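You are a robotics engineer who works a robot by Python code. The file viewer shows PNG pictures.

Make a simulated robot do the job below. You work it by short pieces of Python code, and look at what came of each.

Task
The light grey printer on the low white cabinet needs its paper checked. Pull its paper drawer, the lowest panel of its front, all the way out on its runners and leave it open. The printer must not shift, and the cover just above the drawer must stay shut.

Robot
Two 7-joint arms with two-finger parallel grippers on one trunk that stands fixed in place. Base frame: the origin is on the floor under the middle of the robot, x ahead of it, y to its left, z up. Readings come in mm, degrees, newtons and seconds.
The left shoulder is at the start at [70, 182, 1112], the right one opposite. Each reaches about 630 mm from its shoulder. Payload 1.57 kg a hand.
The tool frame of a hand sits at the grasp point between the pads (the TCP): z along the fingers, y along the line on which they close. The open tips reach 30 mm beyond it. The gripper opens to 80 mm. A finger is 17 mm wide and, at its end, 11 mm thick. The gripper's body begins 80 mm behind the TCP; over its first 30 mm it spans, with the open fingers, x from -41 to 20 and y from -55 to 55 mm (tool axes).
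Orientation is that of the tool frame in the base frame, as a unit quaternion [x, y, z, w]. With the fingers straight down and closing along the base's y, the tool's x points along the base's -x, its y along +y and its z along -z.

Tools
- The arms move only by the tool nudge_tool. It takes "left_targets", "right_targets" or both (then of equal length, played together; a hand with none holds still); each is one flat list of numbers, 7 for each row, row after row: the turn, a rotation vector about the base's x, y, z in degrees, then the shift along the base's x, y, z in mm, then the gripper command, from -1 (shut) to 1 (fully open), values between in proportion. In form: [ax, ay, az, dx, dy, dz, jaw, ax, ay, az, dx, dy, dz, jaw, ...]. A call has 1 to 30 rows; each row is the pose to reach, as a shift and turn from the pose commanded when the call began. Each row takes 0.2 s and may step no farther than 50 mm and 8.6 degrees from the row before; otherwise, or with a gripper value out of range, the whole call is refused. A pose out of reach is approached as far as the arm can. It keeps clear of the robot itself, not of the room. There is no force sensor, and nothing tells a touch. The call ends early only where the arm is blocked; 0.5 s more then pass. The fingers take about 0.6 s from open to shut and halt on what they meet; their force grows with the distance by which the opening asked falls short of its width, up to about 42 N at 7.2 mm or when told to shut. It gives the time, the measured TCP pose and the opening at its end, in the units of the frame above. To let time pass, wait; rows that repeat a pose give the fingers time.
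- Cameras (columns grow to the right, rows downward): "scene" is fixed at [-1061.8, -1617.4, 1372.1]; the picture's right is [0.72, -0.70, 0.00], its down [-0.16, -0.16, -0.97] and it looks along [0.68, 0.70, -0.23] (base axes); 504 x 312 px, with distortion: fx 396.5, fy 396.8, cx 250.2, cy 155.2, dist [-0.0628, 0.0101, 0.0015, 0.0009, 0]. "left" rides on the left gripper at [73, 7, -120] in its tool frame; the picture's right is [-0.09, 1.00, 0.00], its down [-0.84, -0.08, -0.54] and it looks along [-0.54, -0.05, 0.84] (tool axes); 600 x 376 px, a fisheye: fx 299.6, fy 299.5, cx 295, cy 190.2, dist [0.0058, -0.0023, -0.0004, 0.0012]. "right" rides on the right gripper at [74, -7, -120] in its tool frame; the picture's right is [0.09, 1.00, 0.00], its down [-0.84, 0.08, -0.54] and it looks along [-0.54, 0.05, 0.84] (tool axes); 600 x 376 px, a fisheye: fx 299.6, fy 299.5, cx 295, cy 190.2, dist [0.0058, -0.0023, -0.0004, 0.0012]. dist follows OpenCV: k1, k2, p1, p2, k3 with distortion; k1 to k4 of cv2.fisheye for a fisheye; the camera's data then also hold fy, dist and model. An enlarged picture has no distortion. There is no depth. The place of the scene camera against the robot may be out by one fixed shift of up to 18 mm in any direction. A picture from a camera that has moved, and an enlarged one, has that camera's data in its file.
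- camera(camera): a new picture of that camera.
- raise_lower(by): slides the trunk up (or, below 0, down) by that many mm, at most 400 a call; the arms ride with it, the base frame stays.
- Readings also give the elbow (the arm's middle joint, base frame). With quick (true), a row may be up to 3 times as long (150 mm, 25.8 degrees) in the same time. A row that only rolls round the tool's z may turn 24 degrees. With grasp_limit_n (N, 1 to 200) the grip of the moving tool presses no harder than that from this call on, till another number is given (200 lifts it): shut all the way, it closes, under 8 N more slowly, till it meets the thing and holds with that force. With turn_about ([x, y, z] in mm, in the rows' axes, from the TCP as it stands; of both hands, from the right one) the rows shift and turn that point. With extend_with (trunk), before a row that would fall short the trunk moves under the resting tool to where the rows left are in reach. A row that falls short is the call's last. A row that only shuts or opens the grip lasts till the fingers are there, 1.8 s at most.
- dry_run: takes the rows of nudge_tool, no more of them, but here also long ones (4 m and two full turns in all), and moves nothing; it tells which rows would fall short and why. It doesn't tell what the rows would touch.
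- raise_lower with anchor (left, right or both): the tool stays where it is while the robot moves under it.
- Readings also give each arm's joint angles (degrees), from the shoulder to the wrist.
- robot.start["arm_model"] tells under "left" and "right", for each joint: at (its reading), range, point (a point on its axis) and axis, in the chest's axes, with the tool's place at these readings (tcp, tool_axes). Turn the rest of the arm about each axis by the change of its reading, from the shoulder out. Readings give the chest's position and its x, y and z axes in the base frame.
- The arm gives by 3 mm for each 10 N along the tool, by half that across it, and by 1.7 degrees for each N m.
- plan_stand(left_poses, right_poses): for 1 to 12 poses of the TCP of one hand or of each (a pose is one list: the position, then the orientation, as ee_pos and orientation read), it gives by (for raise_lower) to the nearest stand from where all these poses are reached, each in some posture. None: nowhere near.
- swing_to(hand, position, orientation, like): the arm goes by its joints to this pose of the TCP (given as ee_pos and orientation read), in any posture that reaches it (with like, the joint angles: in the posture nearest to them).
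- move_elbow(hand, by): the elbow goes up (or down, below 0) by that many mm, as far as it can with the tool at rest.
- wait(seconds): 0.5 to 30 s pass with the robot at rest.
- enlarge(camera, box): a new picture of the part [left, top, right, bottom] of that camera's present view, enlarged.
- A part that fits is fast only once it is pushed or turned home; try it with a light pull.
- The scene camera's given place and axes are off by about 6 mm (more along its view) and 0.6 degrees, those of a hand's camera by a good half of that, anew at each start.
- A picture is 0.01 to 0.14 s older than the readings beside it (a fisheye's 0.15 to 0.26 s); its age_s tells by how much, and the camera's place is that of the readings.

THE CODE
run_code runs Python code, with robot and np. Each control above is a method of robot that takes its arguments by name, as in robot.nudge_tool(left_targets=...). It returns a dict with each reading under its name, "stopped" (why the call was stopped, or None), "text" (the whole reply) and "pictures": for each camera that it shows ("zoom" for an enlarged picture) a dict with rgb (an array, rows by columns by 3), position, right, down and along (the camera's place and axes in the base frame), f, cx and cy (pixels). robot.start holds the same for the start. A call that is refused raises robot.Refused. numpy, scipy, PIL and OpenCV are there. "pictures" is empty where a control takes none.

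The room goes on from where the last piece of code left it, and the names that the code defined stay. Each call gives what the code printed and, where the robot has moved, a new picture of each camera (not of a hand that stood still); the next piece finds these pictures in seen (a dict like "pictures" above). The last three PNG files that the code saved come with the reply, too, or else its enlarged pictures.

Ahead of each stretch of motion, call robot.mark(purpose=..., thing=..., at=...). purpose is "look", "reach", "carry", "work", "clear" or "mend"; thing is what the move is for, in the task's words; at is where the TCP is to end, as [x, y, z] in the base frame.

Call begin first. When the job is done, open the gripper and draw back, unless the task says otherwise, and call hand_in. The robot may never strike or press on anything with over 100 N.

Request:
begin()

```text
The code runs in /workdir/runs/start0.
t: 0.0
left_ee_pos: [327.5, -39.1, 989.1]
left_orientation: [0.0, 1.0, 0.001, -0.002]
left_finger_gap: 80.0
left_joint angles: [96.0, -2.0, -74.1, 81.5, 93.8, -106.3, 84.9]
left_elbow: [285.4, 151.4, 1141.4]
right_ee_pos: [237.0, -359.5, 1057.6]
right_orientation: [0.0, 1.0, 0.001, -0.001]
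right_finger_gap: 79.9
right_joint angles: [31.0, 109.9, -3.5, 106.7, 116.2, -111.1, 15.6]
right_elbow: [53.0, -387.7, 1187.9]
trunk travel left (down, up): [-750.0, 190.0]
chest position: [2.4, -2.4, 1112.9]
chest axes: [[1.0, 0.0, -0.0019], [0.0, 1.0, 0.0021], [0.0019, -0.0021, 1.0]]
at 0 s; pictures: scene, right, left
```

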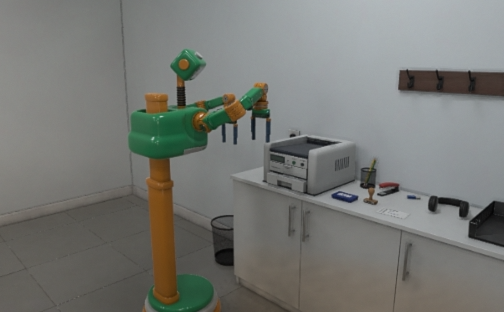

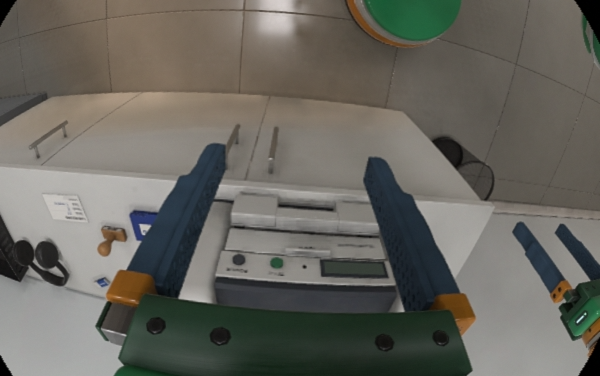

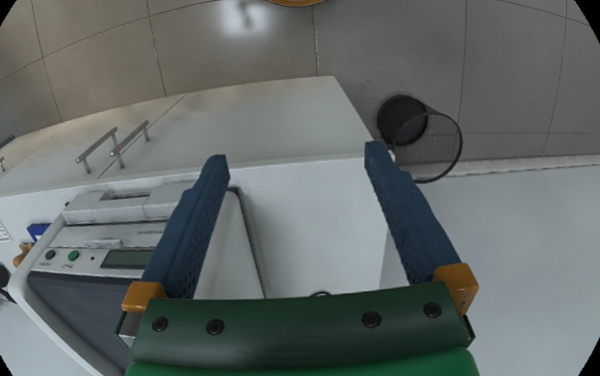

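```python
import json
print(robot.start.keys())
for k,v in robot.start['pictures'].items():
    print(k,{a:(b if a!='rgb' else b.shape) for a,b in v.items()})
print(robot.start['arm_model'])
a=robot.enlarge(camera='scene',box=[250,125,370,205])
b=robot.enlarge(camera='right',box=[200,170,410,310])
c=robot.enlarge(camera='left',box=[10,160,250,320])
for r in (a,b,c):
    print(r['text'])
    print({x:(y if x!='rgb' else y.shape) for x,y in r['pictures']['zoom'].items()})
```

```text
dict_keys(['stopped', 'text', 't', 'left_ee_pos', 'left_orientation', 'left_finger_gap', 'left_joint angles', 'left_elbow', 'right_ee_pos', 'right_orientation', 'right_finger_gap', 'right_joint angles', 'right_elbow', 'trunk travel left (down, up)', 'chest position', 'chest axes', 'pictures', 'arm_model'])
scene {'position': array([-1061.8, -1617.4,  1372.1]), 'right': array([ 0.7153, -0.6988,  0.    ]), 'down': array([-0.1577, -0.1614, -0.9742]), 'along': array([ 0.6808,  0.6968, -0.2257]), 'f': 396.5, 'cx': 250.2, 'cy': 155.2, 'fy': 396.8, 'dist': array([-0.0628,  0.0101,  0.0015,  0.0009,  0.    ]), 'model': 'radial', 'age_s': 0.095, 'rgb': (312, 504, 3)}
right {'position': array([ 162.8, -366. , 1178.1]), 'right': array([-9.220e-02,  9.958e-01,  8.000e-04]), 'down': array([0.8375, 0.0771, 0.541 ]), 'along': array([ 0.5386,  0.0506, -0.841 ]), 'f': 299.6, 'cx': 295.0, 'cy': 190.2, 'fy': 299.5, 'dist': array([ 0.0058, -0.0023, -0.0004,  0.0012]), 'model': 'fisheye', 'age_s': 0.229, 'rgb': (376, 600, 3)}
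left {'position': array([ 252.9,  -32.1, 1108.3]), 'right': array([0.0922, 0.9958, 0.002 ]), 'down': array([ 0.8385, -0.0787,  0.5391]), 'along': array([ 0.537 , -0.0481, -0.8422]), 'f': 299.6, 'cx': 295.0, 'cy': 190.2, 'fy': 299.5, 'dist': array([ 0.0058, -0.0023, -0.0004,  0.0012]), 'model': 'fisheye', 'age_s': 0.19, 'rgb': (376, 600, 3)}
{'left': {'at': [95.99, -2.02, -74.11, 81.52, 93.76, -106.28, 84.93], 'range': [[-66.0, 170.0], [-23.0, 147.0], [-147.0, 147.0], [2.0, 144.0], [-164.0, 164.0], [-115.0, 115.0], [-172.0, 172.0]], 'point': [[67.9, 132.1, -0.3], [67.9, 184.4, -0.5], [133.0, 182.1, 6.5], [283.5, 155.2, 28.8], [311.2, 96.0, 48.6], [322.7, -35.0, 87.4], [322.9, -35.2, 32.4]], 'axis': [[0.0, -1.0, 0.0021], [-0.1063, 0.0021, 0.9943], [-0.9937, 0.0351, -0.1063], [0.0926, -0.2757, -0.9568], [-0.0844, 0.9553, -0.2834], [-0.9961, -0.0887, -0.0024], [-0.0027, 0.003, 1.0]], 'slides': [False, False, False, False, False, False, False], 'tcp': [323.3, -35.6, -122.6], 'tool_axes': [[-1.0, -0.0003, -0.0027], [-0.0003, 1.0, -0.003], [0.0027, -0.003, -1.0]]}, 'right': {'at': [30.97, 109.93, -3.51, 106.75, 116.24, -111.08, 15.57], 'range': [[-66.0, 170.0], [-23.0, 147.0], [-147.0, 147.0], [2.0, 144.0], [-164.0, 164.0], [-115.0, 115.0], [-172.0, 172.0]], 'point': [[67.9, -127.5, 0.2], [67.9, -179.7, 0.3], [56.4, -241.2, 19.6], [49.3, -385.3, 74.9], [109.1, -389.4, 107.6], [232.2, -354.9, 157.1], [232.3, -355.0, 102.1]], 'axis': [[0.0, -1.0, 0.0021], [-0.8565, -0.0011, -0.5162], [-0.176, -0.9395, 0.2939], [-0.4318, 0.342, 0.8346], [0.8978, 0.2516, 0.3614], [0.2684, -0.9633, 0.0039], [0.0028, -0.0033, -1.0]], 'slides': [False, False, False, False, False, False, False], 'tcp': [232.8, -355.5, -52.9], 'tool_axes': [[-1.0, 0.0, -0.0028], [0.0, 1.0, -0.0033], [0.0028, -0.0033, -1.0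]]}}
3.89 times; it has an f, cx and cy of its own
{'position': array([-1061.8, -1617.4,  1372.1]), 'right': array([ 0.7153, -0.6988,  0.    ]), 'down': array([-0.1577, -0.1614, -0.9742]), 'along': array([ 0.6808,  0.6968, -0.2257]), 'f': 1541.4, 'cx': 18.1, 'cy': 118.0, 'age_s': 0.095, 'rgb': (313, 504, 3)}
2.58 times; it has an f, cx and cy of its own
{'position': array([ 162.8, -366. , 1178.1]), 'right': array([-9.220e-02,  9.958e-01,  8.000e-04]), 'down': array([0.8375, 0.0771, 0.541 ]), 'along': array([ 0.5386,  0.0506, -0.841 ]), 'f': 774.1, 'cx': 268.5, 'cy': 154.8, 'age_s': 0.229, 'rgb': (600, 600, 3)}
1.43 times; it has an f, cx and cy of its own
{'position': array([ 252.9,  -32.1, 1108.3]), 'right': array([0.0922, 0.9958, 0.002 ]), 'down': array([ 0.8385, -0.0787,  0.5391]), 'along': array([ 0.537 , -0.0481, -0.8422]), 'f': 428.6, 'cx': 664.9, 'cy': 180.1, 'age_s': 0.19, 'rgb': (600, 600, 3)}
at 0 s; pictures: 002_zoom.png, 003_zoom.png, 004_zoom.png
```

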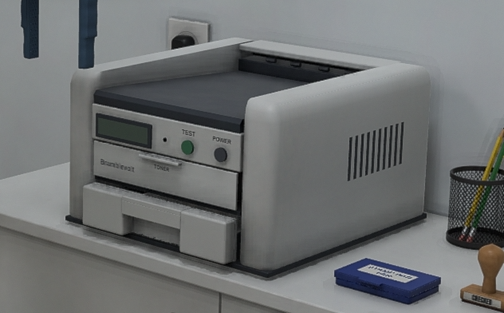

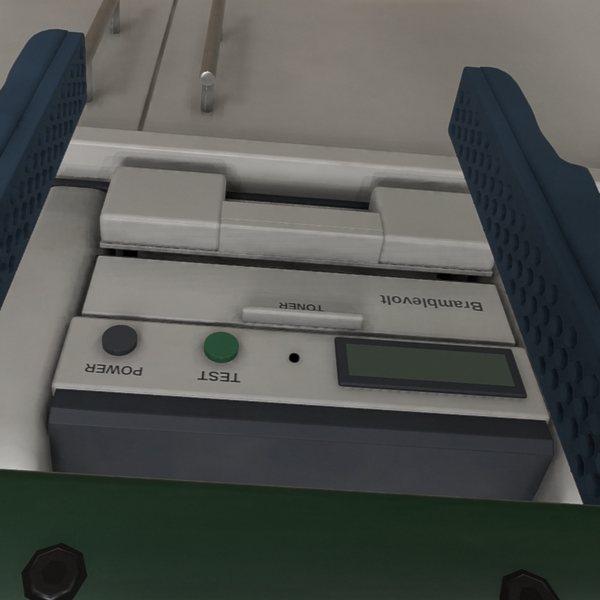

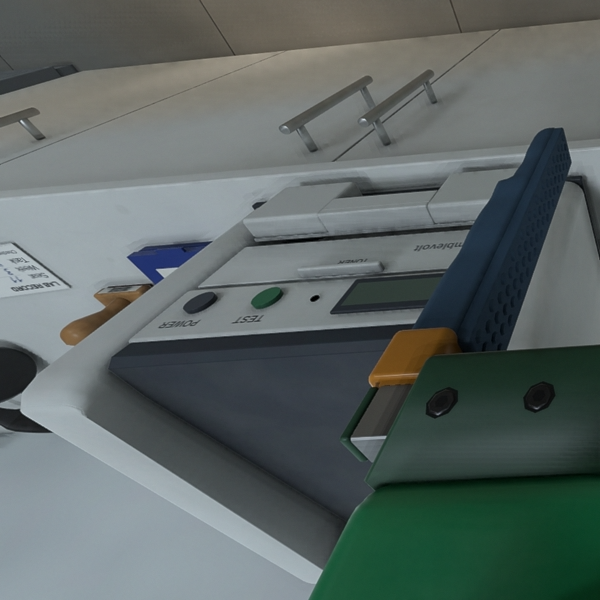

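```python
from PIL import Image
import cv2
def zoom(cam,box,name,scale=2):
    r=robot.enlarge(camera=cam,box=box)
    p=r['pictures']['zoom']
    print(r['text'],{x:(y if x!='rgb' else y.shape) for x,y in p.items() if x in('f','cx','cy','rgb')})
    im=Image.fromarray(p['rgb']); im=im.resize((int(im.width*scale),int(im.height*scale)),Image.LANCZOS); im.save(name)
    return p
zs=zoom('scene',[258,158,322,198],'zs.png',2)
zr=zoom('right',[250,180,360,250],'zr.png',1.7)
zl=zoom('left',[55,175,195,255],'zl.png',1.7)
```

```text
7.81 times; it has an f, cx and cy of its own {'f': 3095.8, 'cx': -59.4, 'cy': -21.7, 'rgb': (313, 504, 3)}
5.32 times; it has an f, cx and cy of its own {'f': 1593.1, 'cx': 243.9, 'cy': 163.5, 'rgb': (600, 600, 3)}
2.85 times; it has an f, cx and cy of its own {'f': 853.2, 'cx': 895.6, 'cy': 206.6, 'rgb': (600, 600, 3)}
at 0 s; pictures: zs.png, zr.png, zl.png
```

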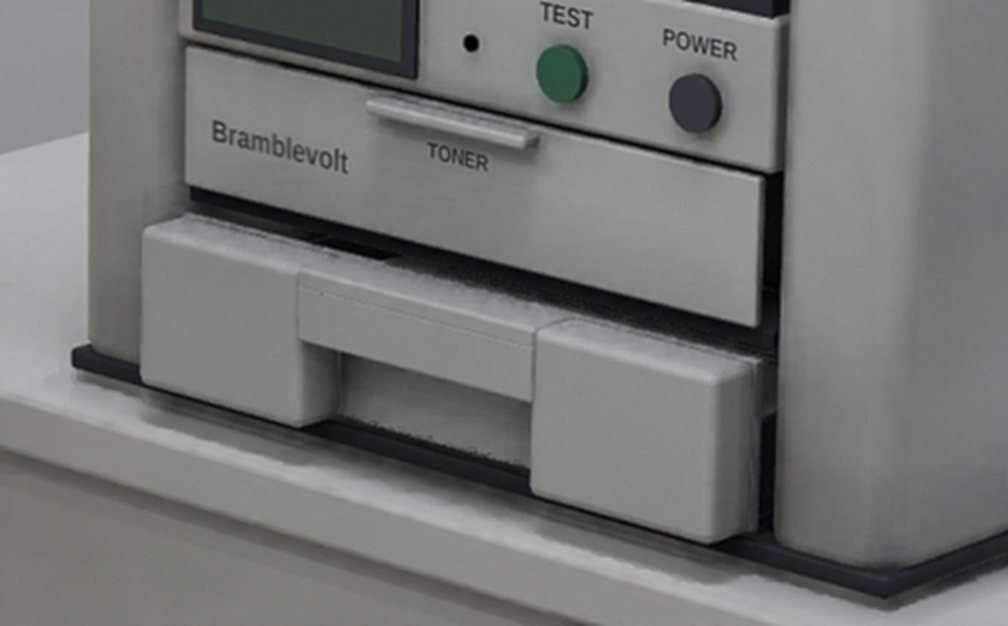

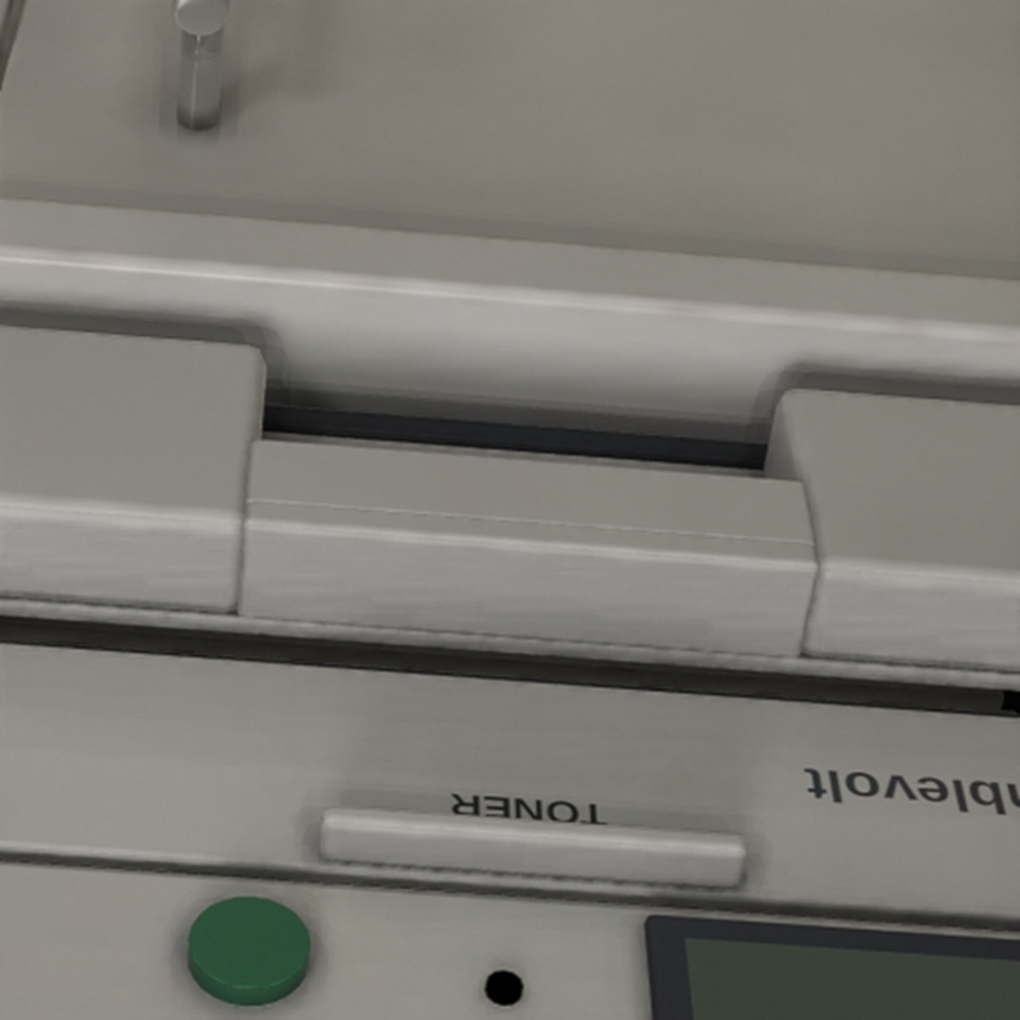

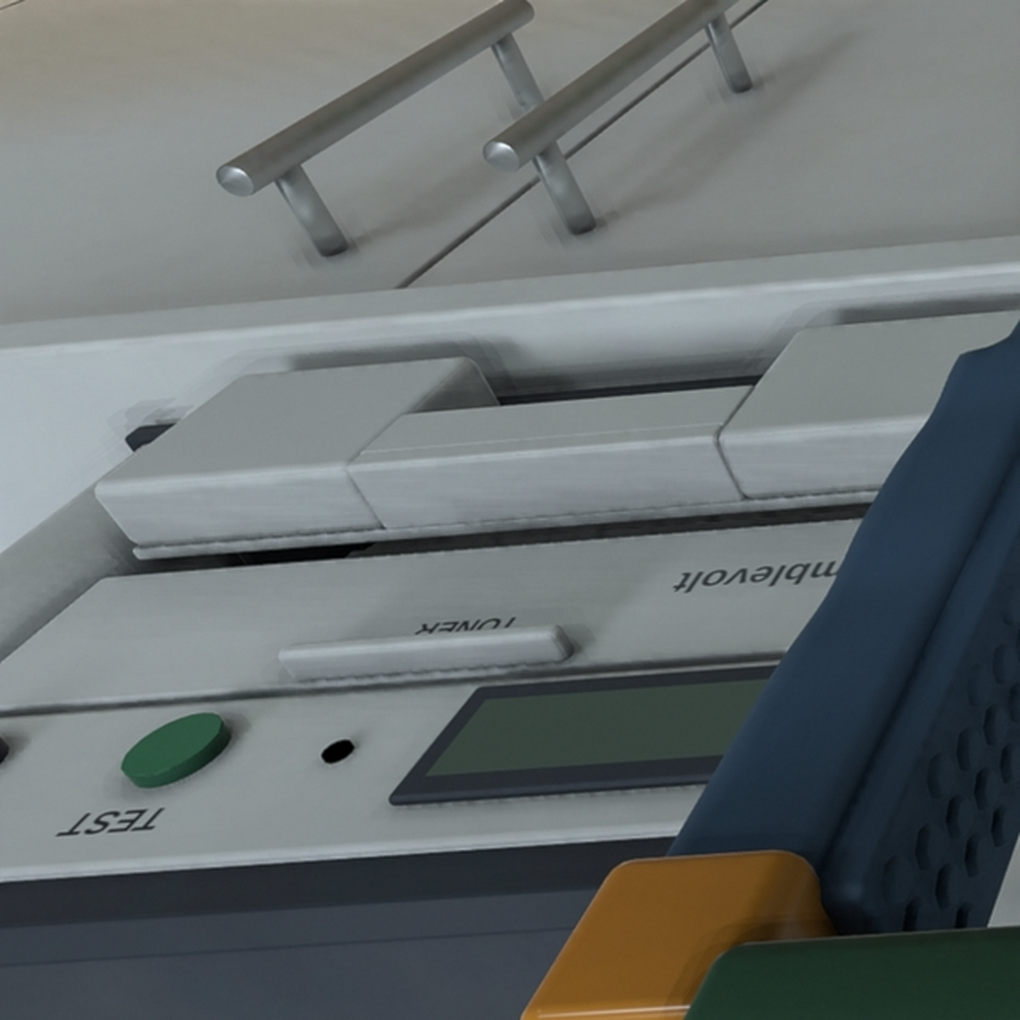

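```python
def ray(p,uv,s=1):
    u=(uv[0]+0.5)/s-0.5; v=(uv[1]+0.5)/s-0.5
    d=p['along']+p['right']*(u-p['cx'])/p['f']+p['down']*(v-p['cy'])/p['f']
    return np.array(p['position'],float),d/np.linalg.norm(d)
def tri(rs):
    A=np.zeros((3,3));b=np.zeros(3)
    for o,d in rs:
        M=np.eye(3)-np.outer(d,d);A+=M;b+=M@o
    x=np.linalg.solve(A,b)
    return x,[round(float(np.linalg.norm((np.eye(3)-np.outer(d,d))@(x-o))),1) for o,d in rs]
P={'A':((531,402),(256,439),(404,415)),'B':((300,342),(802,481),(752,386)),'C':((535,333),(245,522),(348,465)),'D':((300,274),(817,565),(719,435)),
'E':((572,318),(238,612),(385,528)),'F':(None,(803,655),(745,497)),'G':((532,493),(262,347),(468,358)),'H':((303,426),(787,390),(803,329)),'LED':((471,43),(504,987),(338,751)),'green':((559,75),(249,944),(173,744))}
np.set_printoptions(precision=1,suppress=True)
for k,(s,r,l) in P.items():
    x,e=tri([ray(zr,r,1.7),ray(zl,l,1.7)])
    out=f'{k} RL {x} {e}'
    if s:
        x,e=tri([ray(zs,s,2),ray(zr,r,1.7),ray(zl,l,1.7)]); out+=f' all {x} {e}'
    print(out)
```

```text
A RL [ 459.1 -367.6  773.1] [0.7, 0.7] all [ 459.9 -368.2  770.1] [2.4, 1.9, 1.4]
B RL [ 458.5 -265.7  774. ] [1.0, 1.0] all [ 459.9 -266.1  769.6] [2.9, 2.7, 1.9]
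C RL [ 460.  -368.3  796.1] [1.3, 1.3] all [ 460.5 -368.7  793.7] [2.3, 2.4, 1.1]
D RL [ 460.1 -265.4  796. ] [1.5, 1.5] all [ 460.7 -265.3  793. ] [2.8, 2.9, 1.4]
E RL [ 480.6 -368.4  796.9] [0.8, 0.8] all [ 480.6 -368.3  794.9] [2.8, 2.1, 1.1]
F RL [ 479.4 -264.9  798.1] [1.5, 1.5]
G RL [ 459.2 -367.9  743.1] [0.6, 0.6] all [ 460.5 -368.9  738.9] [2.5, 2.1, 1.8]
H RL [ 459.3 -264.7  743. ] [1.1, 1.1] all [ 461.3 -265.5  738.4] [1.9, 2.6, 1.7]
LED RL [ 481.3 -322.1  881. ] [1.4, 1.4] all [ 480.8 -321.7  880. ] [2.3, 2.5, 0.6]
green RL [ 478.6 -362.3  877.9] [1.5, 1.5] all [ 478.1 -361.9  876.9] [2.4, 2.6, 0.6]
at 0 s; pictures: none, as the robot has not moved
```

```python
from scipy.spatial.transform import Rotation as R, Slerp
zs0=a['pictures']['zoom']; zr0=b['pictures']['zoom']; zl0=c['pictures']['zoom']
def onplane(r,ax,val):
    o,d=r; return o+d*(val-o[ax])/d[ax]
print('cover low right', tri([ray(zr0,(97,256)),ray(zl,(103,578),1.7),ray(zs,(758,326),2)]))
print('cover low left', tri([ray(zr0,(497,285)),ray(zs,(186,184),2)]))
print('drawer top right', tri([ray(zr0,(101,216)),ray(zl,(97,488),1.7),ray(zs,(716,378),2)]))
print('drawer top left', onplane(ray(zs,(144,232),2),0,460.5))
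print('base corner front right', tri([ray(zl,(127,436),1.7),ray(zs,(888,578),2)]))
for uv in [(266,278),(426,218),(67,221)]:
    print('base',onplane(ray(zs0,uv),2,727))
for uv in [(0,256),(1019,333)]:
    print('edge',onplane(ray(zr,uv,1.7),2,730))
for uv in [(0,352),(1019,268)]:
    print('edge L',onplane(ray(zl,uv,1.7),2,730))
for uv in [(0,398),(780,620)]:
    print('edge S',onplane(ray(zs,uv,2),2,727))
def quat(x,y,z): return R.from_matrix(np.array([x,y,z],float).T).as_quat()
qA=quat([0,1,0],[0,0,1],[1,0,0]); qB=quat([0,-1,0],[0,0,-1],[1,0,0])
for q in (qA,qB):
    print(q.round(3).tolist())
    r=robot.plan_stand(right_poses=[[x,-316,784,*q] for x in (447,380,300,220,170)])
    print(r['text'])
```

```text
cover low right (array([ 482.7, -442.7,  806.6]), [1.9, 0.6, 1.7])
cover low left (array([ 488.3, -186.1,  802.3]), [1.4, 1.4])
drawer top right (array([ 461.9, -442.3,  793.3]), [1.6, 0.6, 1.5])
drawer top left [ 460.5 -190.4  790.6]
base corner front right (array([ 481.6, -497.5,  733.7]), [0.5, 0.5])
base [ 476.8 -496.9  727. ]
base [ 858.2 -497.8  727. ]
base [ 475.4 -144.7  727. ]
edge [ 452.1 -420.4  730. ]
edge [ 451.6 -217.9  730. ]
edge L [ 450.3 -522.2  730. ]
edge L [ 450.6 -200.7  730. ]
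edge S [ 431.9 -148.3  727. ]
edge S [ 438.9 -487.2  727. ]
[0.5, 0.5, 0.5, 0.5]
by: -100.0
[0.5, -0.5, 0.5, -0.5]
by: -100.0
at 0 s; pictures: scene
```

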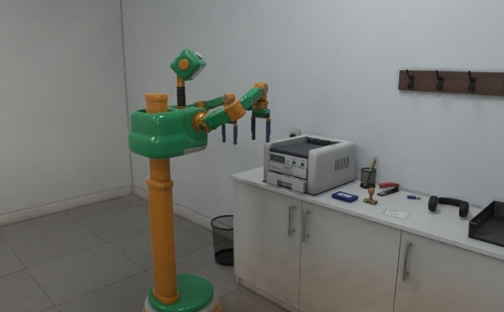

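```python
from scipy.optimize import least_squares
M=robot.start['arm_model']['right']
at=np.array(M['at']); rng=np.array(M['range']); pts=np.array(M['point']); axs=np.array(M['axis']); axs=axs/np.linalg.norm(axs,axis=1)[:,None]
C0=np.array(robot.start['chest position']); CA=np.array(robot.start['chest axes']).T
def fk(q,dz=0):
    Rm=np.eye(3); t=np.zeros(3); js=[]
    for i in range(7):
        js.append(Rm@pts[i]+t)
        Ri=R.from_rotvec(axs[i]*np.radians(q[i]-at[i])).as_matrix()
        ti=pts[i]-Ri@pts[i]
        t=Rm@ti+t; Rm=Rm@Ri
    p=Rm@np.array(M['tcp'])+t; O=Rm@np.array(M['tool_axes']).T
    f=lambda v:CA@v+C0+[0,0,dz]
    return f(p),CA@O,[f(j) for j in js]
print(fk(at))
def ik(p,q,q0,dz=0,w=0.02,qref=None):
    Rt=R.from_quat(q).as_matrix()
    qref=q0 if qref is None else qref
    def res(x):
        pp,O,_=fk(x,dz)
        return np.r_[pp-p,np.degrees(R.from_matrix(O@Rt.T).as_rotvec())*3,w*(x-qref)]
    s=least_squares(res,np.clip(q0,rng[:,0]+1.01,rng[:,1]-1.01),bounds=(rng[:,0]+1,rng[:,1]-1))
    return s.x,np.linalg.norm(s.fun[:6])
p0=np.array(robot.start['right_ee_pos']); q0=np.array(robot.start['right_orientation'])
for name,q in (('A',qA),('B',qB)):
  for dz in (-100,-150,-200,-250,-300):
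    sl=Slerp([0,1],R.from_quat([q0,q])); x=at.copy(); errs=[]
    for s in np.linspace(0,1,15):
        x,e=ik((1-s)*(p0+[0,0,dz])+s*np.array([380,-316,784]),sl(s).as_quat(),x,dz); errs.append(e)
    print(name,dz,'maxerr',round(max(errs),1))
    for X in (380,447,380,300,220,170,140):
        x,e=ik(np.array([X,-316,784]),q,x,dz)
        if X in (447,300,170,140): print('   ',X,x.round(0),round(e,1),'elbow',fk(x,dz)[2][3].round(0))
```

```text
(array([ 235.1, -357.8, 1058.8]), array([[-1., -0.,  0.],
       [ 0.,  1., -0.],
       [-0., -0., -1.]]), [array([  70.3, -129.9, 1112.7]), array([  70.3, -182.1, 1112.7]), array([  58.8, -243.6, 1131.9]), array([  51.8, -387.9, 1186.9]), array([ 111.7, -392. , 1219.5]), array([ 234.9, -357.6, 1268.8]), array([ 234.9, -357.6, 1213.8])])
A -100 maxerr 54.4
    447 [ 159.  146. -146.  104.   95.  -37.   36.] 78.7 elbow [  25. -314.  844.]
    300 [ 118.  146. -146.  119.  163.  -17.  -28.] 45.7 elbow [ -75. -314.  914.]
    170 [ 116.  146. -141.   79.  163.  -76.  -35.] 96.3 elbow [ -77. -316.  920.]
    140 [ 139.  146. -146.   30.  163. -114.  -47.] 98.1 elbow [ -29. -314.  869.]
A -150 maxerr 29.5
    447 [ 159.  146. -146.  113.   83.  -33.   51.] 56.3 elbow [  24. -314.  794.]
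    300 [ 107.  146. -146.  130.   40.   20.   96.] 14.9 elbow [ -91. -314.  894.]
    170 [  69.  146. -146.  123.   38.   60.   98.] 31.6 elbow [ -99. -314. 1007.]
    140 [  64.  146. -146.  119.   35.   67.  101.] 41.7 elbow [ -95. -314. 1022.]
A -200 maxerr 0.0
    447 [ 107.   88. -146.  120.  124.   48.   47.] 0.0 elbow [  94. -400.  901.]
    300 [  79.  128. -136.  140.   83.   45.   62.] 0.0 elbow [ -52. -364.  921.]
    170 [  57.  146. -146.  131.   45.   69.   89.] 10.4 elbow [ -86. -314.  991.]
    140 [  52.  146. -146.  126.   42.   77.   94.] 22.5 elbow [ -78. -314. 1005.]
A -250 maxerr 0.0
    447 [  95.   97. -118.  127.  140.   37.   31.] 0.0 elbow [  66. -401.  852.]
    300 [  66.  134. -117.  143.   81.   43.   75.] 12.6 elbow [ -58. -354.  910.]
    170 [  39.  146. -142.  139.   50.   82.   85.] 0.0 elbow [ -52. -316.  986.]
    140 [  37.  146. -146.  133.   45.   90.   88.] 6.2 elbow [ -50. -314.  990.]
A -300 maxerr 5.0
    447 [ 69. 100. -80. 131. 159.  33.  19.] 0.0 elbow [  57. -401.  822.]
    300 [ 46. 142. -94. 143.  79.  48.  95.] 24.2 elbow [ -46. -333.  922.]
    170 [  12.  146. -135.  143.   53.  103.   84.] 0.4 elbow [  19. -317.  978.]
    140 [  17.  145. -144.  137.   46.  107.   85.] 0.0 elbow [   4. -317.  973.]
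B -100 maxerr 54.3
    447 [ 159.  146. -146.  104.   95.  -37. -144.] 78.7 elbow [  25. -314.  844.]
    300 [ 115.  146. -146.  130.  127.   -1. -171.] 51.4 elbow [ -80. -314.  923.]
    170 [  80.  146. -146.  115.   26.   52.  -70.] 54.1 elbow [-104. -314. 1025.]
    140 [  76.  146. -146.  111.   24.   59.  -69.] 62.5 elbow [-103. -314. 1038.]
B -150 maxerr 40.9
    447 [ 159.  146. -146.  113.   83.  -33. -129.] 56.2 elbow [  24. -314.  794.]
    300 [ 107.  146. -146.  130.   40.   20.  -84.] 14.8 elbow [ -91. -314.  894.]
    170 [  69.  146. -146.  123.   38.   60.  -82.] 31.6 elbow [ -99. -314. 1007.]
    140 [  64.  146. -146.  119.   35.   67.  -79.] 41.6 elbow [ -95. -314. 1022.]
B -200 maxerr 41.0
    447 [ 107.   88. -146.  120.  -56.  -48.   47.] 0.1 elbow [  94. -400.  901.]
    300 [  79.  128. -136.  140.  -97.  -45.   62.] 0.0 elbow [ -52. -364.  921.]
    170 [  57.  146. -146.  131. -135.  -69.   89.] 10.5 elbow [ -86. -314.  991.]
    140 [  52.  146. -146.  126. -138.  -77.   94.] 22.6 elbow [ -78. -314. 1005.]
B -250 maxerr 39.1
    447 [ 127.  101. -146.  127.  -35.  -33.   21.] 0.1 elbow [  57. -399.  830.]
    300 [  76.  138. -120.  143. -104.  -34.   78.] 12.6 elbow [ -76. -344.  888.]
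    170 [  39.  146. -142.  139. -130.  -82.   85.] 0.0 elbow [ -52. -316.  986.]
    140 [  37.  146. -146.  133. -135.  -90.   88.] 6.3 elbow [ -49. -314.  990.]
B -300 maxerr 32.8
    447 [ 149.  111. -146.  131.    8.  -31.  -24.] 0.1 elbow [  52. -391.  747.]
    300 [  78.  146. -101.  143.   57.   21.  -67.] 24.1 elbow [ -96. -322.  842.]
    170 [  12.  146. -135.  143.   53.  103.  -96.] 0.4 elbow [  19. -317.  978.]
    140 [  17.  145. -144.  137.   46.  107.  -95.] 0.0 elbow [   4. -317.  973.]
at 0 s; pictures: none, as the robot has not moved
```

```python
import time
t0=time.time()
def margin(x): return float(np.min(np.minimum(x-rng[:,0],rng[:,1]-x)))
rs=np.random.RandomState(0)
def ik2(p,q,q0,dz):
    x,e=ik(p,q,q0,dz,w=0.02)
    return x,e
out=[]
for dz in (-50,-100,-150,-200,-250):
    for seed in ([0,30,0,90,0,0,0],[-20,40,30,110,90,-30,0],[-20,40,-30,110,-90,30,0],[0,60,-30,110,90,30,0],[20,70,-60,110,90,30,60]):
        x=np.array(seed,float); path=[];E=0
        for X in (447,380,300,230,170):
            x,e=ik2(np.array([X,-316,784]),qA,x,dz); path.append(x.copy()); E=max(E,e)
        print(dz,'err',round(E,1),'marg',round(min(margin(y) for y in path)),path[0].round(0),path[2].round(0),path[-1].round(0),fk(path[0],dz)[2][3].round(0),fk(path[-1],dz)[2][3].round(0))
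print(time.time()-t0)
```

```text
-50 err 0.0 marg 1 [-10.  37. -10.  80.  42.  25.  85.] [-50.  37.   2.  98.  41.  43.  85.] [-65.  52. -23.  90.  56.  84.  76.] [  61. -309.  884.] [ -50. -348.  984.]
-50 err 0.0 marg 11 [ -3.   3.  33.  80. 111. -35. -19.] [-30.  -7.  46.  98. 122. -52. -23.] [-45. -12.  58.  90. 136. -75. -31.] [  77. -207.  845.] [ -76. -154.  901.]
-50 err 8.0 marg 1 [ -11.   33.   -6.   80. -149.  -22.  -87.] [ -49.   32.    7.   98. -149.  -39.  -88.] [ -65.   22.   11.   86. -163.  -68.  -78.] [  58. -300.  878.] [-102. -269.  958.]
-50 err 0.0 marg 17 [  1.  53. -42.  80.  79.  42.  68.] [-31.  67. -45.  98.  80.  72.  65.] [-49.  63. -52.  90.  70.  97.  69.] [  90. -348.  920.] [  -7. -369.  977.]
-50 err 0.0 marg 9 [ 11.  58. -60.  80.  89.  50.  67.] [-14.  71. -68.  98.  87.  80.  64.] [-32.  67. -77.  90.  77. 106.  66.] [ 107. -356.  935.] [  19. -374.  969.]
-100 err 0.1 marg 1 [-17.  37.   1.  97.  54.  11.  73.] [-61.  38.  13. 114.  47.  35.  80.] [-65.  -6.  44. 107. -24.  61. 142.] [  42. -314.  840.] [-121. -175.  906.]
-100 err 0.0 marg 7 [-11.  12.  24.  97. 102. -22.   4.] [-38.  -5.  44. 114. 120. -43. -11.] [-53. -16.  59. 107. 138. -70. -23.] [  51. -236.  801.] [ -94. -142.  873.]
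-100 err 37.3 marg 1 [ -16.   32.    6.   97. -158.   -8.  -79.] [ -57.   26.   20.  114. -159.  -27.  -78.] [ -65.   22.   14.   88. -163.  -72.  -76.] [  40. -299.  829.] [-103. -267.  908.]
-100 err 0.0 marg 3 [ -8.  60. -28.  97.  92.  35.  54.] [-46.  81. -35. 114.  88.  78.  60.] [-63.  75. -46. 107.  71. 103.  62.] [  72. -365.  892.] [  13. -389.  966.]
-100 err 0.0 marg 3 [ 11.  69. -58.  97. 101.  49.  57.] [-11.  84. -73. 114.  91.  84.  60.] [-29.  78. -86. 107.  77. 112.  59.] [ 101. -379.  920.] [  40. -392.  955.]
-150 err 0.0 marg 4 [-16.  25.  18. 110.  65. -12.  54.] [-42.  -4.  47. 128. 111. -38.   7.] [-55. -19.  66. 120. 137. -68. -10.] [  38. -279.  769.] [ -99. -129.  834.]
-150 err 0.0 marg 1 [-20.  43.   6. 110. 122.   9.  10.] [-51.   6.  39. 128. 129. -26.  -7.] [-65. -14.  56. 120. 147. -61. -20.] [  36. -332.  806.] [-120. -146.  860.]
-150 err 65.0 marg 1 [ -19.   34.   12.  110. -163.    5.  -71.] [ -63.   24.   30.  128. -163.  -18.  -69.] [ -65.   20.   18.   94. -163.  -72.  -74.] [  34. -308.  787.] [-105. -262.  857.]
-150 err 6.8 marg 1 [-19.  63. -10. 110. 109.  29.  38.] [-42. 100. -46. 128.  96.  92.  59.] [-65.  87. -54. 120.  72. 114.  55.] [  57. -374.  857.] [  50. -399.  939.]
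-150 err 5.2 marg 1 [ 16.  79. -59. 110. 113.  49.  50.] [ -3.  97. -81. 128.  94.  86.  59.] [  25.   92. -146.  121.   72.  114.   56.] [  97. -393.  909.] [  55. -401.  951.]
-200 err 0.0 marg 1 [ -8.  17.  28. 120.  53. -33.  63.] [-40.  -3.  55. 140.  98. -41.  30.] [-53. -22.  79. 131. 136. -70.   5.] [  60. -255.  706.] [ -95. -121.  782.]
-200 err 0.0 marg 1 [ -3.   7.  34. 120.  56. -42.  51.] [-32.  -8.  60. 140.  95. -50.  31.] [-53. -22.  79. 131. 136. -70.   5.] [  79. -223.  697.] [ -95. -121.  781.]
-200 err 1.5 marg 1 [ -19.   39.   17.  120. -163.   16.  -64.] [ -42.   -2.   54.  140.  -81.   39. -151.] [ -48.  -22.   83.  131.  -47.   73. -171.] [  37. -325.  749.] [ -85. -121.  770.]
-200 err 0.0 marg 1 [-28.  68.   5. 120. 130.  28.  23.] [-60.  14.  44. 140. 128. -14.   6.] [-65. -19.  68. 131. 145. -62.  -6.] [  52. -385.  831.] [-120. -132.  815.]
-200 err 0.0 marg 1 [ 21.  89. -59. 120. 124.  47.  45.] [  8. 111. -89. 140.  94.  83.  61.] [   8.  104. -132.  131.   65.  114.   57.] [  90. -400.  895.] [  51. -398.  946.]
-250 err 12.7 marg 1 [  0.  17.  32. 127.  46. -48.  72.] [-28.   1.  68. 143.  95. -56.  46.] [-39. -18. 102. 139. 133. -78.  30.] [  90. -257.  657.] [ -69. -134.  700.]
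-250 err 12.7 marg 1 [  5.  10.  36. 127.  47. -54.  64.] [-21.  -2.  71. 143.  93. -63.  46.] [-34. -17. 106. 139. 131. -82.  33.] [ 106. -234.  652.] [ -55. -138.  688.]
-250 err 12.8 marg 1 [ -18.   48.   22.  127. -163.   26.  -54.] [ -37.    5.   64.  143.  -82.   45. -136.] [ -44.  -19.   98.  139.  -45.   74. -154.] [  46. -351.  725.] [ -81. -131.  712.]
-250 err 12.6 marg 1 [-36.  71.  23. 127. 155.  28.   4.] [-65.  21.  56. 143. 133. -14.  15.] [-65. -19.  82. 139. 148. -61.   8.] [  49. -391.  799.] [-122. -131.  770.]
-250 err 12.6 marg 1 [ 24.  97. -53. 127. 136.  43.  41.] [ 21. 125. -95. 143.  90.  73.  72.] [  19.  128. -139.  139.   56.  102.   70.] [  78. -401.  878.] [  15. -363.  973.]
4.531460285186768
at 0 s; pictures: none, as the robot has not moved
```

```python
def rows_to(p_from,q_from,poses,jaws):
    rows=[]
    for (p,q),j in zip(poses,jaws):
        rv=np.degrees((R.from_quat(q)*R.from_quat(q_from).inv()).as_rotvec())
        rows+= [*rv,*(np.array(p)-p_from),j]
    return [float(v) for v in rows]
for name,q in (('A',qA),('B',qB)):
  for dz in (-50,-80,-110):
    sl=Slerp([0,1],R.from_quat([q0,q]))
    poses=[((1-s)*p0+s*np.array([370,-316,784-dz]),sl(s).as_quat()) for s in np.linspace(0,1,17)[1:]]
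    poses+=[([X,-316,784-dz],q) for X in (410,447,400,350,300,250,200,170,150)]
    r=robot.dry_run(right_targets=rows_to(p0,q0,poses,[0]*len(poses)))
    print(name,dz,r['text'])
print(r.keys())
```

```text
A -50 right hand would fall short: row 13, 14, 15, 16, 17, 18, 19, 20, 21, 22, 23, 24, 25 (row 13: joint 2, 3 at its end (1 is at the shoulder); short by 4.0 mm and 1.0 degrees; another posture of the arm reaches the last pose; with extend_with the robot looks for a place from which the rows are in reach)
A -80 right hand would fall short: row 14, 15, 16, 17, 18, 19, 20, 21, 22, 23, 24, 25 (row 14: joint 3 at its end (1 is at the shoulder); short by 12.0 mm and 6.0 degrees; another posture of the arm reaches the last pose; with extend_with the robot looks for a place from which the rows are in reach)
A -110 right hand would fall short: row 15, 16, 17, 18, 19, 20, 21, 22, 23, 24, 25 (row 15: joint 2, 3 at its end (1 is at the shoulder); short by 14.0 mm and 8.0 degrees; another posture of the arm reaches the last pose; with extend_with the robot looks for a place from which the rows are in reach)
B -50 right hand would fall short: row 5, 6, 7, 8, 9, 10, 11, 12, 13, 14, 15, 16, 17, 18, 19, 20, 21, 22, 23, 24, 25 (row 5: joint 4 at its end (1 is at the shoulder); short by 4.0 mm and 2.0 degrees; another posture of the arm reaches the last pose; with extend_with the robot looks for a place from which the rows are in reach)
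B -80 right hand would fall short: row 6, 7, 8, 9, 10, 11, 12, 13, 14, 15, 16, 17, 18, 19, 20, 21, 22, 23, 24, 25 (row 6: joint 4 at its end (1 is at the shoulder); short by 15.0 mm and 8.0 degrees; another posture of the arm reaches the last pose; with extend_with the robot looks for a place from which the rows are in reach)
B -110 right hand would fall short: row 6, 7, 8, 9, 10, 11, 12, 13, 14, 15, 16, 17, 18, 19, 20, 21, 22, 23, 24, 25 (row 6: joint 4 at its end (1 is at the shoulder); short by 13.0 mm and 7.0 degrees; another posture of the arm reaches the last pose; with extend_with the robot looks for a place from which the rows are in reach)
dict_keys(['stopped', 'text', 'right hand would fall short', 'pictures'])
at 0 s; pictures: scene
```

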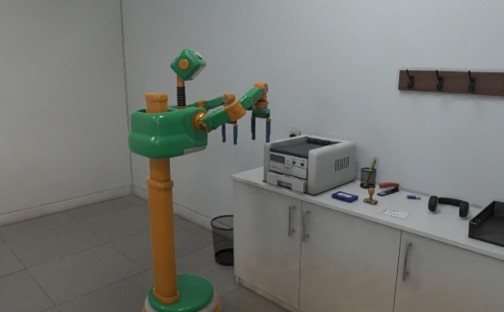

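```python
for dz in (-60,-80,-100):
    print('dz',dz)
    xg,e=ik(np.array([375,-316,784]),qA,np.array([-10,65,-45,95,85,55,62.]),dz)
    print(xg.round(0),e)
    for s in np.linspace(0,1,11):
        x=at*(1-s)+xg*s
        p,O,js=fk(x,dz)
        tips=[p+O@np.array([0,sy*50,30]) for sy in(-1,1)]
        print(round(s,1),p.round(0),'z',O[:,2].round(2),'tips',tips[0].round(0),tips[1].round(0),'elbow',js[3].round(0))
    x=xg
    for X in (447,400,350,300,250,200,170,140):
        x,e=ik(np.array([X,-316,784]),qA,x,dz); print('  ',X,x.round(0),round(e,1),margin(x).__round__(0))
```

```text
dz -60
[-14.  66. -46.  96.  87.  58.  63.] 0.0009935418618651777
0.0 [ 235. -358.  999.] z [ 0. -0. -1.] tips [ 235. -408.  969.] [ 235. -308.  969.] elbow [  52. -388. 1127.]
0.1 [ 291. -346.  963.] z [ 0.2  0.1 -1. ] tips [ 291. -392.  928.] [ 301. -293.  940.] elbow [  65. -393. 1112.]
0.2 [ 341. -335.  931.] z [ 0.3  0.2 -0.9] tips [ 340. -376.  889.] [ 359. -281.  916.] elbow [  77. -397. 1096.]
0.3 [ 382. -326.  900.] z [ 0.5  0.3 -0.8] tips [ 382. -362.  854.] [ 408. -275.  895.] elbow [  85. -400. 1077.]
0.4 [ 413. -321.  872.] z [ 0.6  0.3 -0.8] tips [ 415. -351.  822.] [ 447. -273.  876.] elbow [  91. -401. 1058.]
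0.5 [ 435. -318.  847.] z [ 0.7  0.3 -0.7] tips [ 439. -342.  794.] [ 473. -276.  860.] elbow [  93. -400. 1038.]
0.6 [ 445. -316.  824.] z [ 0.8  0.3 -0.5] tips [ 453. -335.  770.] [ 486. -281.  847.] elbow [  92. -398. 1018.]
0.7 [ 444. -316.  806.] z [ 0.9  0.2 -0.4] tips [ 456. -329.  751.] [ 485. -289.  838.] elbow [  88. -394.  999.]
0.8 [ 432. -316.  793.] z [ 0.9  0.2 -0.3] tips [ 449. -324.  738.] [ 471. -298.  832.] elbow [  82. -389.  980.]
0.9 [ 408. -316.  786.] z [ 1.   0.1 -0.1] tips [ 432. -320.  732.] [ 444. -307.  831.] elbow [  72. -382.  963.]
1.0 [ 375. -316.  784.] z [ 1. -0.  0.] tips [ 405. -316.  734.] [ 405. -316.  834.] elbow [  60. -374.  947.]
   447 [  3.  57. -46.  83.  85.  44.  65.] 0.0 61.0
   400 [ -8.  63. -46.  92.  87.  53.  63.] 0.0 52.0
   350 [-18.  68. -48.  99.  87.  65.  63.] 0.0 45.0
   300 [-27.  71. -52. 101.  84.  76.  64.] 0.0 39.0
   250 [-35.  72. -55. 101.  80.  87.  64.] 0.0 28.0
   200 [-41.  70. -59.  98.  76.  96.  65.] 0.0 19.0
   170 [-45.  67. -61.  94.  73. 101.  66.] 0.0 14.0
   140 [-48.  64. -62.  89.  71. 106.  67.] 0.0 9.0
dz -80
[-16.  71. -45. 103.  91.  59.  60.] 0.004916383047316602
0.0 [ 235. -358.  979.] z [ 0. -0. -1.] tips [ 235. -408.  949.] [ 235. -308.  949.] elbow [  52. -388. 1107.]
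0.1 [ 289. -344.  944.] z [ 0.1  0.1 -1. ] tips [ 290. -390.  908.] [ 298. -291.  920.] elbow [  65. -393. 1094.]
0.2 [ 337. -330.  912.] z [ 0.3  0.2 -0.9] tips [ 338. -371.  871.] [ 354. -276.  896.] elbow [  75. -397. 1079.]
0.3 [ 377. -318.  883.] z [ 0.4  0.3 -0.9] tips [ 378. -355.  837.] [ 401. -266.  877.] elbow [  84. -399. 1063.]
0.4 [ 408. -310.  857.] z [ 0.6  0.3 -0.8] tips [ 411. -340.  807.] [ 438. -260.  861.] elbow [  89. -400. 1046.]
0.5 [ 429. -304.  834.] z [ 0.7  0.3 -0.7] tips [ 434. -328.  782.] [ 464. -260.  848.] elbow [  92. -401. 1028.]
0.6 [ 439. -301.  815.] z [ 0.8  0.3 -0.5] tips [ 448. -320.  761.] [ 478. -264.  838.] elbow [  91. -399. 1010.]
0.7 [ 439. -302.  801.] z [ 0.9  0.3 -0.4] tips [ 452. -314.  745.] [ 479. -273.  832.] elbow [  88. -397.  992.]
0.8 [ 428. -304.  790.] z [ 0.9  0.2 -0.3] tips [ 447. -312.  735.] [ 467. -285.  829.] elbow [  82. -394.  975.]
0.9 [ 407. -309.  785.] z [ 1.   0.1 -0.1] tips [ 431. -313.  732.] [ 442. -300.  830.] elbow [  73. -389.  959.]
1.0 [ 375. -316.  784.] z [1. 0. 0.] tips [ 405. -316.  734.] [ 405. -316.  834.] elbow [  62. -383.  945.]
   447 [  1.  61. -44.  90.  91.  43.  60.] 0.0 54.0
   400 [ -9.  68. -45.  99.  92.  54.  60.] 0.0 45.0
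   350 [-19.  74. -49. 105.  91.  67.  61.] 0.0 39.0
   300 [-28.  77. -53. 108.  87.  79.  61.] 0.0 36.0
   250 [-35.  78. -57. 108.  83.  90.  62.] 0.0 25.0
   200 [-42.  75. -62. 104.  77.  99.  62.] 0.0 16.0
   170 [-45.  73. -64. 101.  74. 105.  63.] 0.0 10.0
   140 [-48.  69. -66.  96.  72. 110.  64.] 0.0 5.0
dz -100
[-17.  77. -45. 109.  96.  61.  58.] 0.008395885175580504
0.0 [ 235. -358.  959.] z [ 0. -0. -1.] tips [ 235. -408.  929.] [ 235. -308.  929.] elbow [  52. -388. 1087.]
0.1 [ 288. -342.  924.] z [ 0.1  0.1 -1. ] tips [ 289. -388.  889.] [ 296. -289.  901.] elbow [  64. -392. 1076.]
0.2 [ 334. -326.  893.] z [ 0.3  0.2 -0.9] tips [ 336. -368.  852.] [ 350. -272.  877.] elbow [  74. -396. 1063.]
0.3 [ 372. -312.  865.] z [ 0.4  0.3 -0.9] tips [ 375. -348.  820.] [ 395. -258.  859.] elbow [  82. -398. 1049.]
0.4 [ 402. -300.  842.] z [ 0.6  0.3 -0.8] tips [ 406. -331.  792.] [ 431. -250.  845.] elbow [  87. -400. 1034.]
0.5 [ 423. -292.  822.] z [ 0.7  0.3 -0.7] tips [ 430. -317.  769.] [ 457. -247.  835.] elbow [  90. -401. 1018.]
0.6 [ 434. -289.  806.] z [ 0.8  0.3 -0.5] tips [ 444. -307.  752.] [ 471. -250.  829.] elbow [  90. -400. 1002.]
0.7 [ 434. -290.  794.] z [ 0.9  0.3 -0.4] tips [ 448. -302.  739.] [ 473. -259.  826.] elbow [  88. -399.  987.]
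0.8 [ 425. -295.  787.] z [ 0.9  0.2 -0.2] tips [ 444. -302.  732.] [ 463. -274.  826.] elbow [  83. -397.  972.]
0.9 [ 405. -304.  783.] z [ 1.   0.1 -0.1] tips [ 429. -307.  730.] [ 440. -293.  829.] elbow [  76. -394.  957.]
1.0 [ 375. -316.  784.] z [1. 0. 0.] tips [ 405. -316.  734.] [ 405. -316.  834.] elbow [  66. -391.  945.]
   447 [  1.  66. -44.  97.  98.  43.  56.] 0.0 47.0
   400 [ -9.  73. -46. 105.  97.  55.  57.] 0.0 39.0
   350 [-19.  80. -50. 111.  95.  69.  59.] 0.0 33.0
   300 [-27.  83. -56. 114.  90.  82.  60.] 0.0 30.0
   250 [-34.  83. -62. 114.  84.  93.  60.] 0.0 22.0
   200 [-40.  81. -67. 110.  78. 103.  60.] 0.0 12.0
   170 [-44.  78. -69. 107.  75. 109.  60.] 0.0 6.0
   140 [-47.  74. -71. 102.  72. 114.  61.] 0.0 1.0
at 0 s; pictures: none, as the robot has not moved
```

```python
dz=-60
for X0 in (290,310,330):
    xg,e=ik(np.array([X0,-316,790]),qA,np.array([-25,70,-50,100,85,72,63.]),dz)
    mx=0;mz=1e9
    for s in np.linspace(0,1,41):
        p,O,js=fk(at*(1-s)+xg*s,dz)
        for sy in(-1,1):
            t=p+O@np.array([0,sy*52,30]); mx=max(mx,t[0]); mz=min(mz,t[2])
    print(X0,xg.round(0),round(mx),round(mz))
```

```text
290 [-30.  73. -51. 104.  84.  79.  63.] 454 718
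310 [-27.  73. -50. 103.  86.  74.  63.] 461 723
330 [-23.  71. -49. 102.  87.  69.  62.] 467 728
at 0 s; pictures: none, as the robot has not moved
```

```python
boxes=[((472,-500,727),(860,-140,960)),((459,-445,738),(490,-188,797)),((448,-2000,0),(900,80,732))]
def clear(p,O,half=52):
    m=1e9
    for sy in(-1,1):
        for sx in (-9,9):
            for zz in (30,0,-40):
                t=p+O@np.array([sx,sy*half,zz])
                for lo,hi in boxes:
                    m=min(m,np.linalg.norm(np.maximum(0,np.maximum(np.array(lo)-t,t-np.array(hi)))))
    return m
for X0,Z0 in ((260,800),(290,790),(290,810),(310,800)):
    xg,e=ik(np.array([X0,-316,Z0]),qA,np.array([-25,70,-50,100,85,72,63.]),dz)
    print(X0,Z0,xg.round(0),round(min(clear(*fk(at*(1-s)+xg*s,dz)[:2]) for s in np.linspace(0,1,41))))
# shaped path by rows: the swing's own turn of the hand, the TCP kept back
xg,e=ik(np.array([370,-316,786]),qA,np.array([-14,66,-46,96,87,58,63.]),dz)
for pull in (30,50):
    poses=[]
    for s in np.linspace(0,1,17)[1:]:
        p,O,_=fk(at*(1-s)+xg*s,dz)
        p=p-[pull*np.sin(np.pi*s),0,0]
        poses.append((p-[0,0,dz],R.from_matrix(O).as_quat()))
    print('clear',min(clear(p+[0,0,dz],R.from_quat(q).as_matrix(),40) for p,q in poses))
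    poses+=[([X,-316,784-dz],qA) for X in (410,447,400,350,300,250,200,170,150)]
    print(robot.dry_run(right_targets=rows_to(p0,q0,poses,[0]*len(poses)))['text'])
```

```text
260 800 [-35.  76. -54. 107.  83.  87.  62.] 21
290 790 [-30.  73. -51. 104.  84.  79.  63.] 12
290 810 [-31.  79. -52. 110.  87.  81.  61.] 20
310 800 [-28.  75. -50. 106.  87.  75.  62.] 10
clear 13.749699814080145
right hand would fall short: row 10 (row 10: the arm can't take that pose from this posture; short by 5.0 mm and 3.0 degrees; another posture of the arm reaches the last pose; with extend_with the robot looks for a place from which the rows are in reach)
clear 30.37909206013103
right hand would fall short: row 11 (row 11: joint 3 at its end (1 is at the shoulder); short by 9.0 mm and 6.0 degrees; another posture of the arm reaches the last pose; with extend_with the robot looks for a place from which the rows are in reach)
at 0 s; pictures: scene
```

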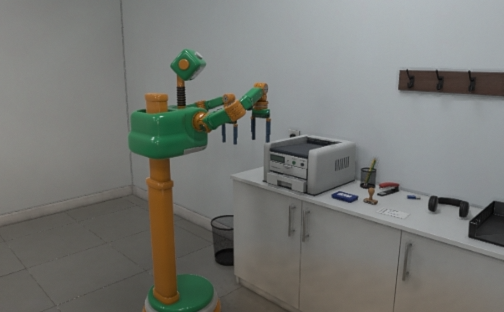

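```python
for dzs in (0,-60):
  for X0,Z0 in ((260,790),(290,790),(320,790)):
    for like in ([-50,50,-10,105,55,55,75],[-25,70,-50,100,85,72,63.],[0,80,-85,105,90,90,60],[25,80,-115,105,95,90,60]):
        xg,e=ik(np.array([X0,-316,Z0]),qA,np.array(like,float),-60)
        print(dzs,X0,xg.round(0),round(e,1),'clear',round(min(clear(*fk(at*(1-s)+xg*s,dzs)[:2]) for s in np.linspace(0,1,41))),'elbow',fk(xg,-60)[2][3].round(0))
x=np.array([3,57,-46,83,85,44,65.])
for d in (0,-30):
    for X in (447,350,250,170,140):
        x,e=ik(np.array([X,-316,784]),qA,x,d); print(d,X,x.round(0),round(e,1),round(margin(x)))
```

```text
0 260 [-62.  50.  -5. 103.  57.  58.  74.] 0.0 clear 14 elbow [ -45. -348.  966.]
0 260 [-34.  73. -54. 103.  82.  85.  63.] 0.0 clear 20 elbow [  36. -386.  980.]
0 260 [ -5.  76. -89. 103.  88.  94.  63.] 0.0 clear 22 elbow [  64. -389.  979.]
0 260 [  19.   75. -117.  103.   93.  100.   63.] 0.0 clear 24 elbow [  85. -387.  977.]
0 290 [-56.  50.  -5. 104.  60.  52.  72.] 0.0 clear 8 elbow [ -34. -348.  954.]
0 290 [-30.  73. -51. 104.  84.  79.  63.] 0.0 clear 12 elbow [  43. -386.  977.]
0 290 [ -1.  76. -86. 104.  90.  87.  63.] 0.0 clear 15 elbow [  70. -389.  979.]
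0 290 [  23.   75. -115.  104.   95.   94.   63.] 0.0 clear 16 elbow [  91. -388.  979.]
0 320 [-48.  50.  -6. 103.  62.  46.  71.] 0.0 clear 0 elbow [ -22. -347.  941.]
0 320 [-25.  72. -49. 103.  86.  72.  63.] 0.0 clear 3 elbow [  48. -385.  971.]
0 320 [  3.  75. -84. 103.  93.  81.  63.] 0.0 clear 5 elbow [  77. -388.  977.]
0 320 [  27.   75. -113.  103.   98.   88.   63.] 0.0 clear 7 elbow [  99. -387.  980.]
-60 260 [-62.  50.  -5. 103.  57.  58.  74.] 0.0 clear 12 elbow [ -45. -348.  966.]
-60 260 [-34.  73. -54. 103.  82.  85.  63.] 0.0 clear 15 elbow [  36. -386.  980.]
-60 260 [ -5.  76. -89. 103.  88.  94.  63.] 0.0 clear 16 elbow [  64. -389.  979.]
-60 260 [  19.   75. -117.  103.   93.  100.   63.] 0.0 clear 15 elbow [  85. -387.  977.]
-60 290 [-56.  50.  -5. 104.  60.  52.  72.] 0.0 clear 8 elbow [ -34. -348.  954.]
-60 290 [-30.  73. -51. 104.  84.  79.  63.] 0.0 clear 12 elbow [  43. -386.  977.]
-60 290 [ -1.  76. -86. 104.  90.  87.  63.] 0.0 clear 15 elbow [  70. -389.  979.]
-60 290 [  23.   75. -115.  104.   95.   94.   63.] 0.0 clear 16 elbow [  91. -388.  979.]
-60 320 [-48.  50.  -6. 103.  62.  46.  71.] 0.0 clear 0 elbow [ -22. -347.  941.]
-60 320 [-25.  72. -49. 103.  86.  72.  63.] 0.0 clear 3 elbow [  48. -385.  971.]
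-60 320 [  3.  75. -84. 103.  93.  81.  63.] 0.0 clear 5 elbow [  77. -388.  977.]
-60 320 [  27.   75. -113.  103.   98.   88.   63.] 0.0 clear 7 elbow [  99. -387.  980.]
0 447 [ 11.  43. -56.  56.  71.  51.  82.] 0.0 54
0 350 [ -9.  54. -55.  74.  77.  65.  74.] 0.0 50
0 250 [-25.  56. -58.  77.  74.  83.  73.] 0.0 32
0 170 [-35.  52. -61.  69.  71.  97.  77.] 0.0 18
0 140 [-38.  48. -62.  63.  69. 102.  79.] 0.0 13
-30 447 [  8.  51. -54.  71.  80.  48.  72.] 0.0 67
-30 350 [-11.  62. -55.  87.  83.  66.  68.] 0.0 49
-30 250 [-27.  65. -61.  90.  79.  86.  68.] 0.0 29
-30 170 [-37.  60. -65.  83.  74. 100.  70.] 0.0 15
-30 140 [-40.  57. -66.  77.  72. 105.  72.] 0.0 10
at 0 s; pictures: none, as the robot has not moved
```

```python
for X0,Z0 in ((240,820),(260,830),(280,850),(280,880),(300,900)):
    xg,e=ik(np.array([X0,-316,Z0]),qA,np.array([-25,65,-58,90,80,80,70.]),0)
    print(X0,Z0,xg.round(0),round(e,1),'clear',round(min(clear(*fk(at*(1-s)+xg*s,0)[:2]) for s in np.linspace(0,1,41))))
for dzz in (0,-30):
  xg,e=ik(np.array([370,-316,786]),qA,np.array([-6,52,-55,72,77,62,74.]),dzz)
  for pull in (45,60,75):
    poses=[]
    for s in np.linspace(0,1,23)[1:]:
        p,O,_=fk(at*(1-s)+xg*s,dzz)
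        p=p-[pull*np.sin(np.pi*s),0,0]
        poses.append((p-[0,0,dzz],R.from_matrix(O).as_quat()))
    cl=min(clear(p+[0,0,dzz],R.from_quat(q).as_matrix(),35) for p,q in poses)
    poses+=[([X,-316,784-dzz],qA) for X in (447,400,350,300,250,200,160)]
    print(dzz,pull,round(cl),robot.dry_run(right_targets=rows_to(p0,q0,poses,[0]*len(poses)))['text'])
```

```text
240 820 [-30.  66. -60.  92.  78.  87.  67.] 0.0 clear 11
260 830 [-29.  69. -58.  96.  80.  84.  66.] 0.0 clear 12
280 850 [-28.  74. -57. 104.  84.  82.  63.] 0.0 clear 15
280 880 [-29.  83. -59. 113.  88.  86.  60.] 0.0 clear 27
300 900 [-26.  88. -58. 119.  92.  84.  59.] 0.0 clear 29
0 45 13 right hand would fall short: row 13 (row 13: the arm can't take that pose from this posture; short by 12.0 mm and 4.0 degrees; another posture of the arm reaches the last pose; with extend_with the robot looks for a place from which the rows are in reach)
0 60 27 right hand would fall short: row 13 (row 13: joint 3 at its end (1 is at the shoulder); short by 4.0 mm and 1.0 degrees; another posture of the arm reaches the last pose; with extend_with the robot looks for a place from which the rows are in reach)
0 75 39 right hand would fall short: row 14 (row 14: joint 3 at its end (1 is at the shoulder); short by 14.0 mm and 5.0 degrees; another posture of the arm reaches the last pose; with extend_with the robot looks for a place from which the rows are in reach)
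-30 45 20 right hand would fall short: row 13 (row 13: the arm can't take that pose from this posture; short by 3.0 mm and 1.0 degrees; another posture of the arm reaches the last pose; with extend_with the robot looks for a place from which the rows are in reach)
-30 60 33 every row is in reach
-30 75 42 right hand would fall short: row 14 (row 14: joint 3 at its end (1 is at the shoulder); short by 4.0 mm and 2.0 degrees; another posture of the arm reaches the last pose; with extend_with the robot looks for a place from which the rows are in reach)
at 0 s; pictures: scene
```

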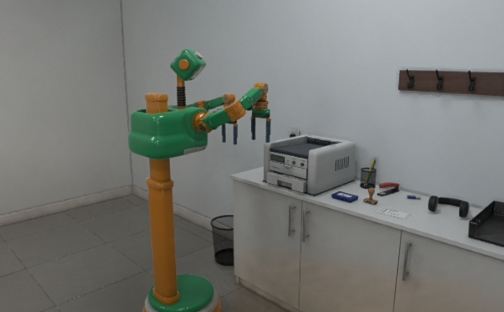

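```python
tgt=np.array([265,-316,880.])
xg,e=ik(tgt,qA,np.array([-25,80,-65,110,88,88,60.]),0)
cl=min(clear(*fk(at*(1-s)+xg*s,0)[:2]) for s in np.linspace(0,1,41))
print(xg.round(0),e,cl)
assert cl>28
robot.mark(purpose='reach',thing='paper drawer of the printer',at=[447,-316,784])
r=robot.swing_to(hand='right',position=tgt.tolist(),orientation=qA.tolist(),like=xg.tolist())
print(r['text'])
```

```text
[-26.  83. -66. 113.  86.  90.  60.] 0.0010462146443898132 31.665906626208937
t: 4.4
left_ee_pos: [327.5, -39.0, 989.0]
left_orientation: [0.0, 1.0, 0.001, -0.002]
left_finger_gap: 80.0
left_joint angles: [95.9, -2.1, -74.2, 81.2, 93.7, -106.3, 84.7]
left_elbow: [288.5, 154.9, 1143.1]
right_ee_pos: [265.8, -315.4, 878.9]
right_orientation: [0.502, 0.5, 0.498, 0.501]
right_finger_gap: 79.9
right_joint angles: [-27.9, 82.9, -64.1, 113.9, 86.4, 90.2, 59.5]
right_elbow: [57.3, -398.3, 1066.4]
trunk travel left (down, up): [-750.0, 190.0]
chest position: [2.0, -2.3, 1113.2]
chest axes: [[1.0, 0.0, -0.0016], [0.0, 1.0, 0.002], [0.0016, -0.002, 1.0]]
at 4 s; pictures: scene, right
```

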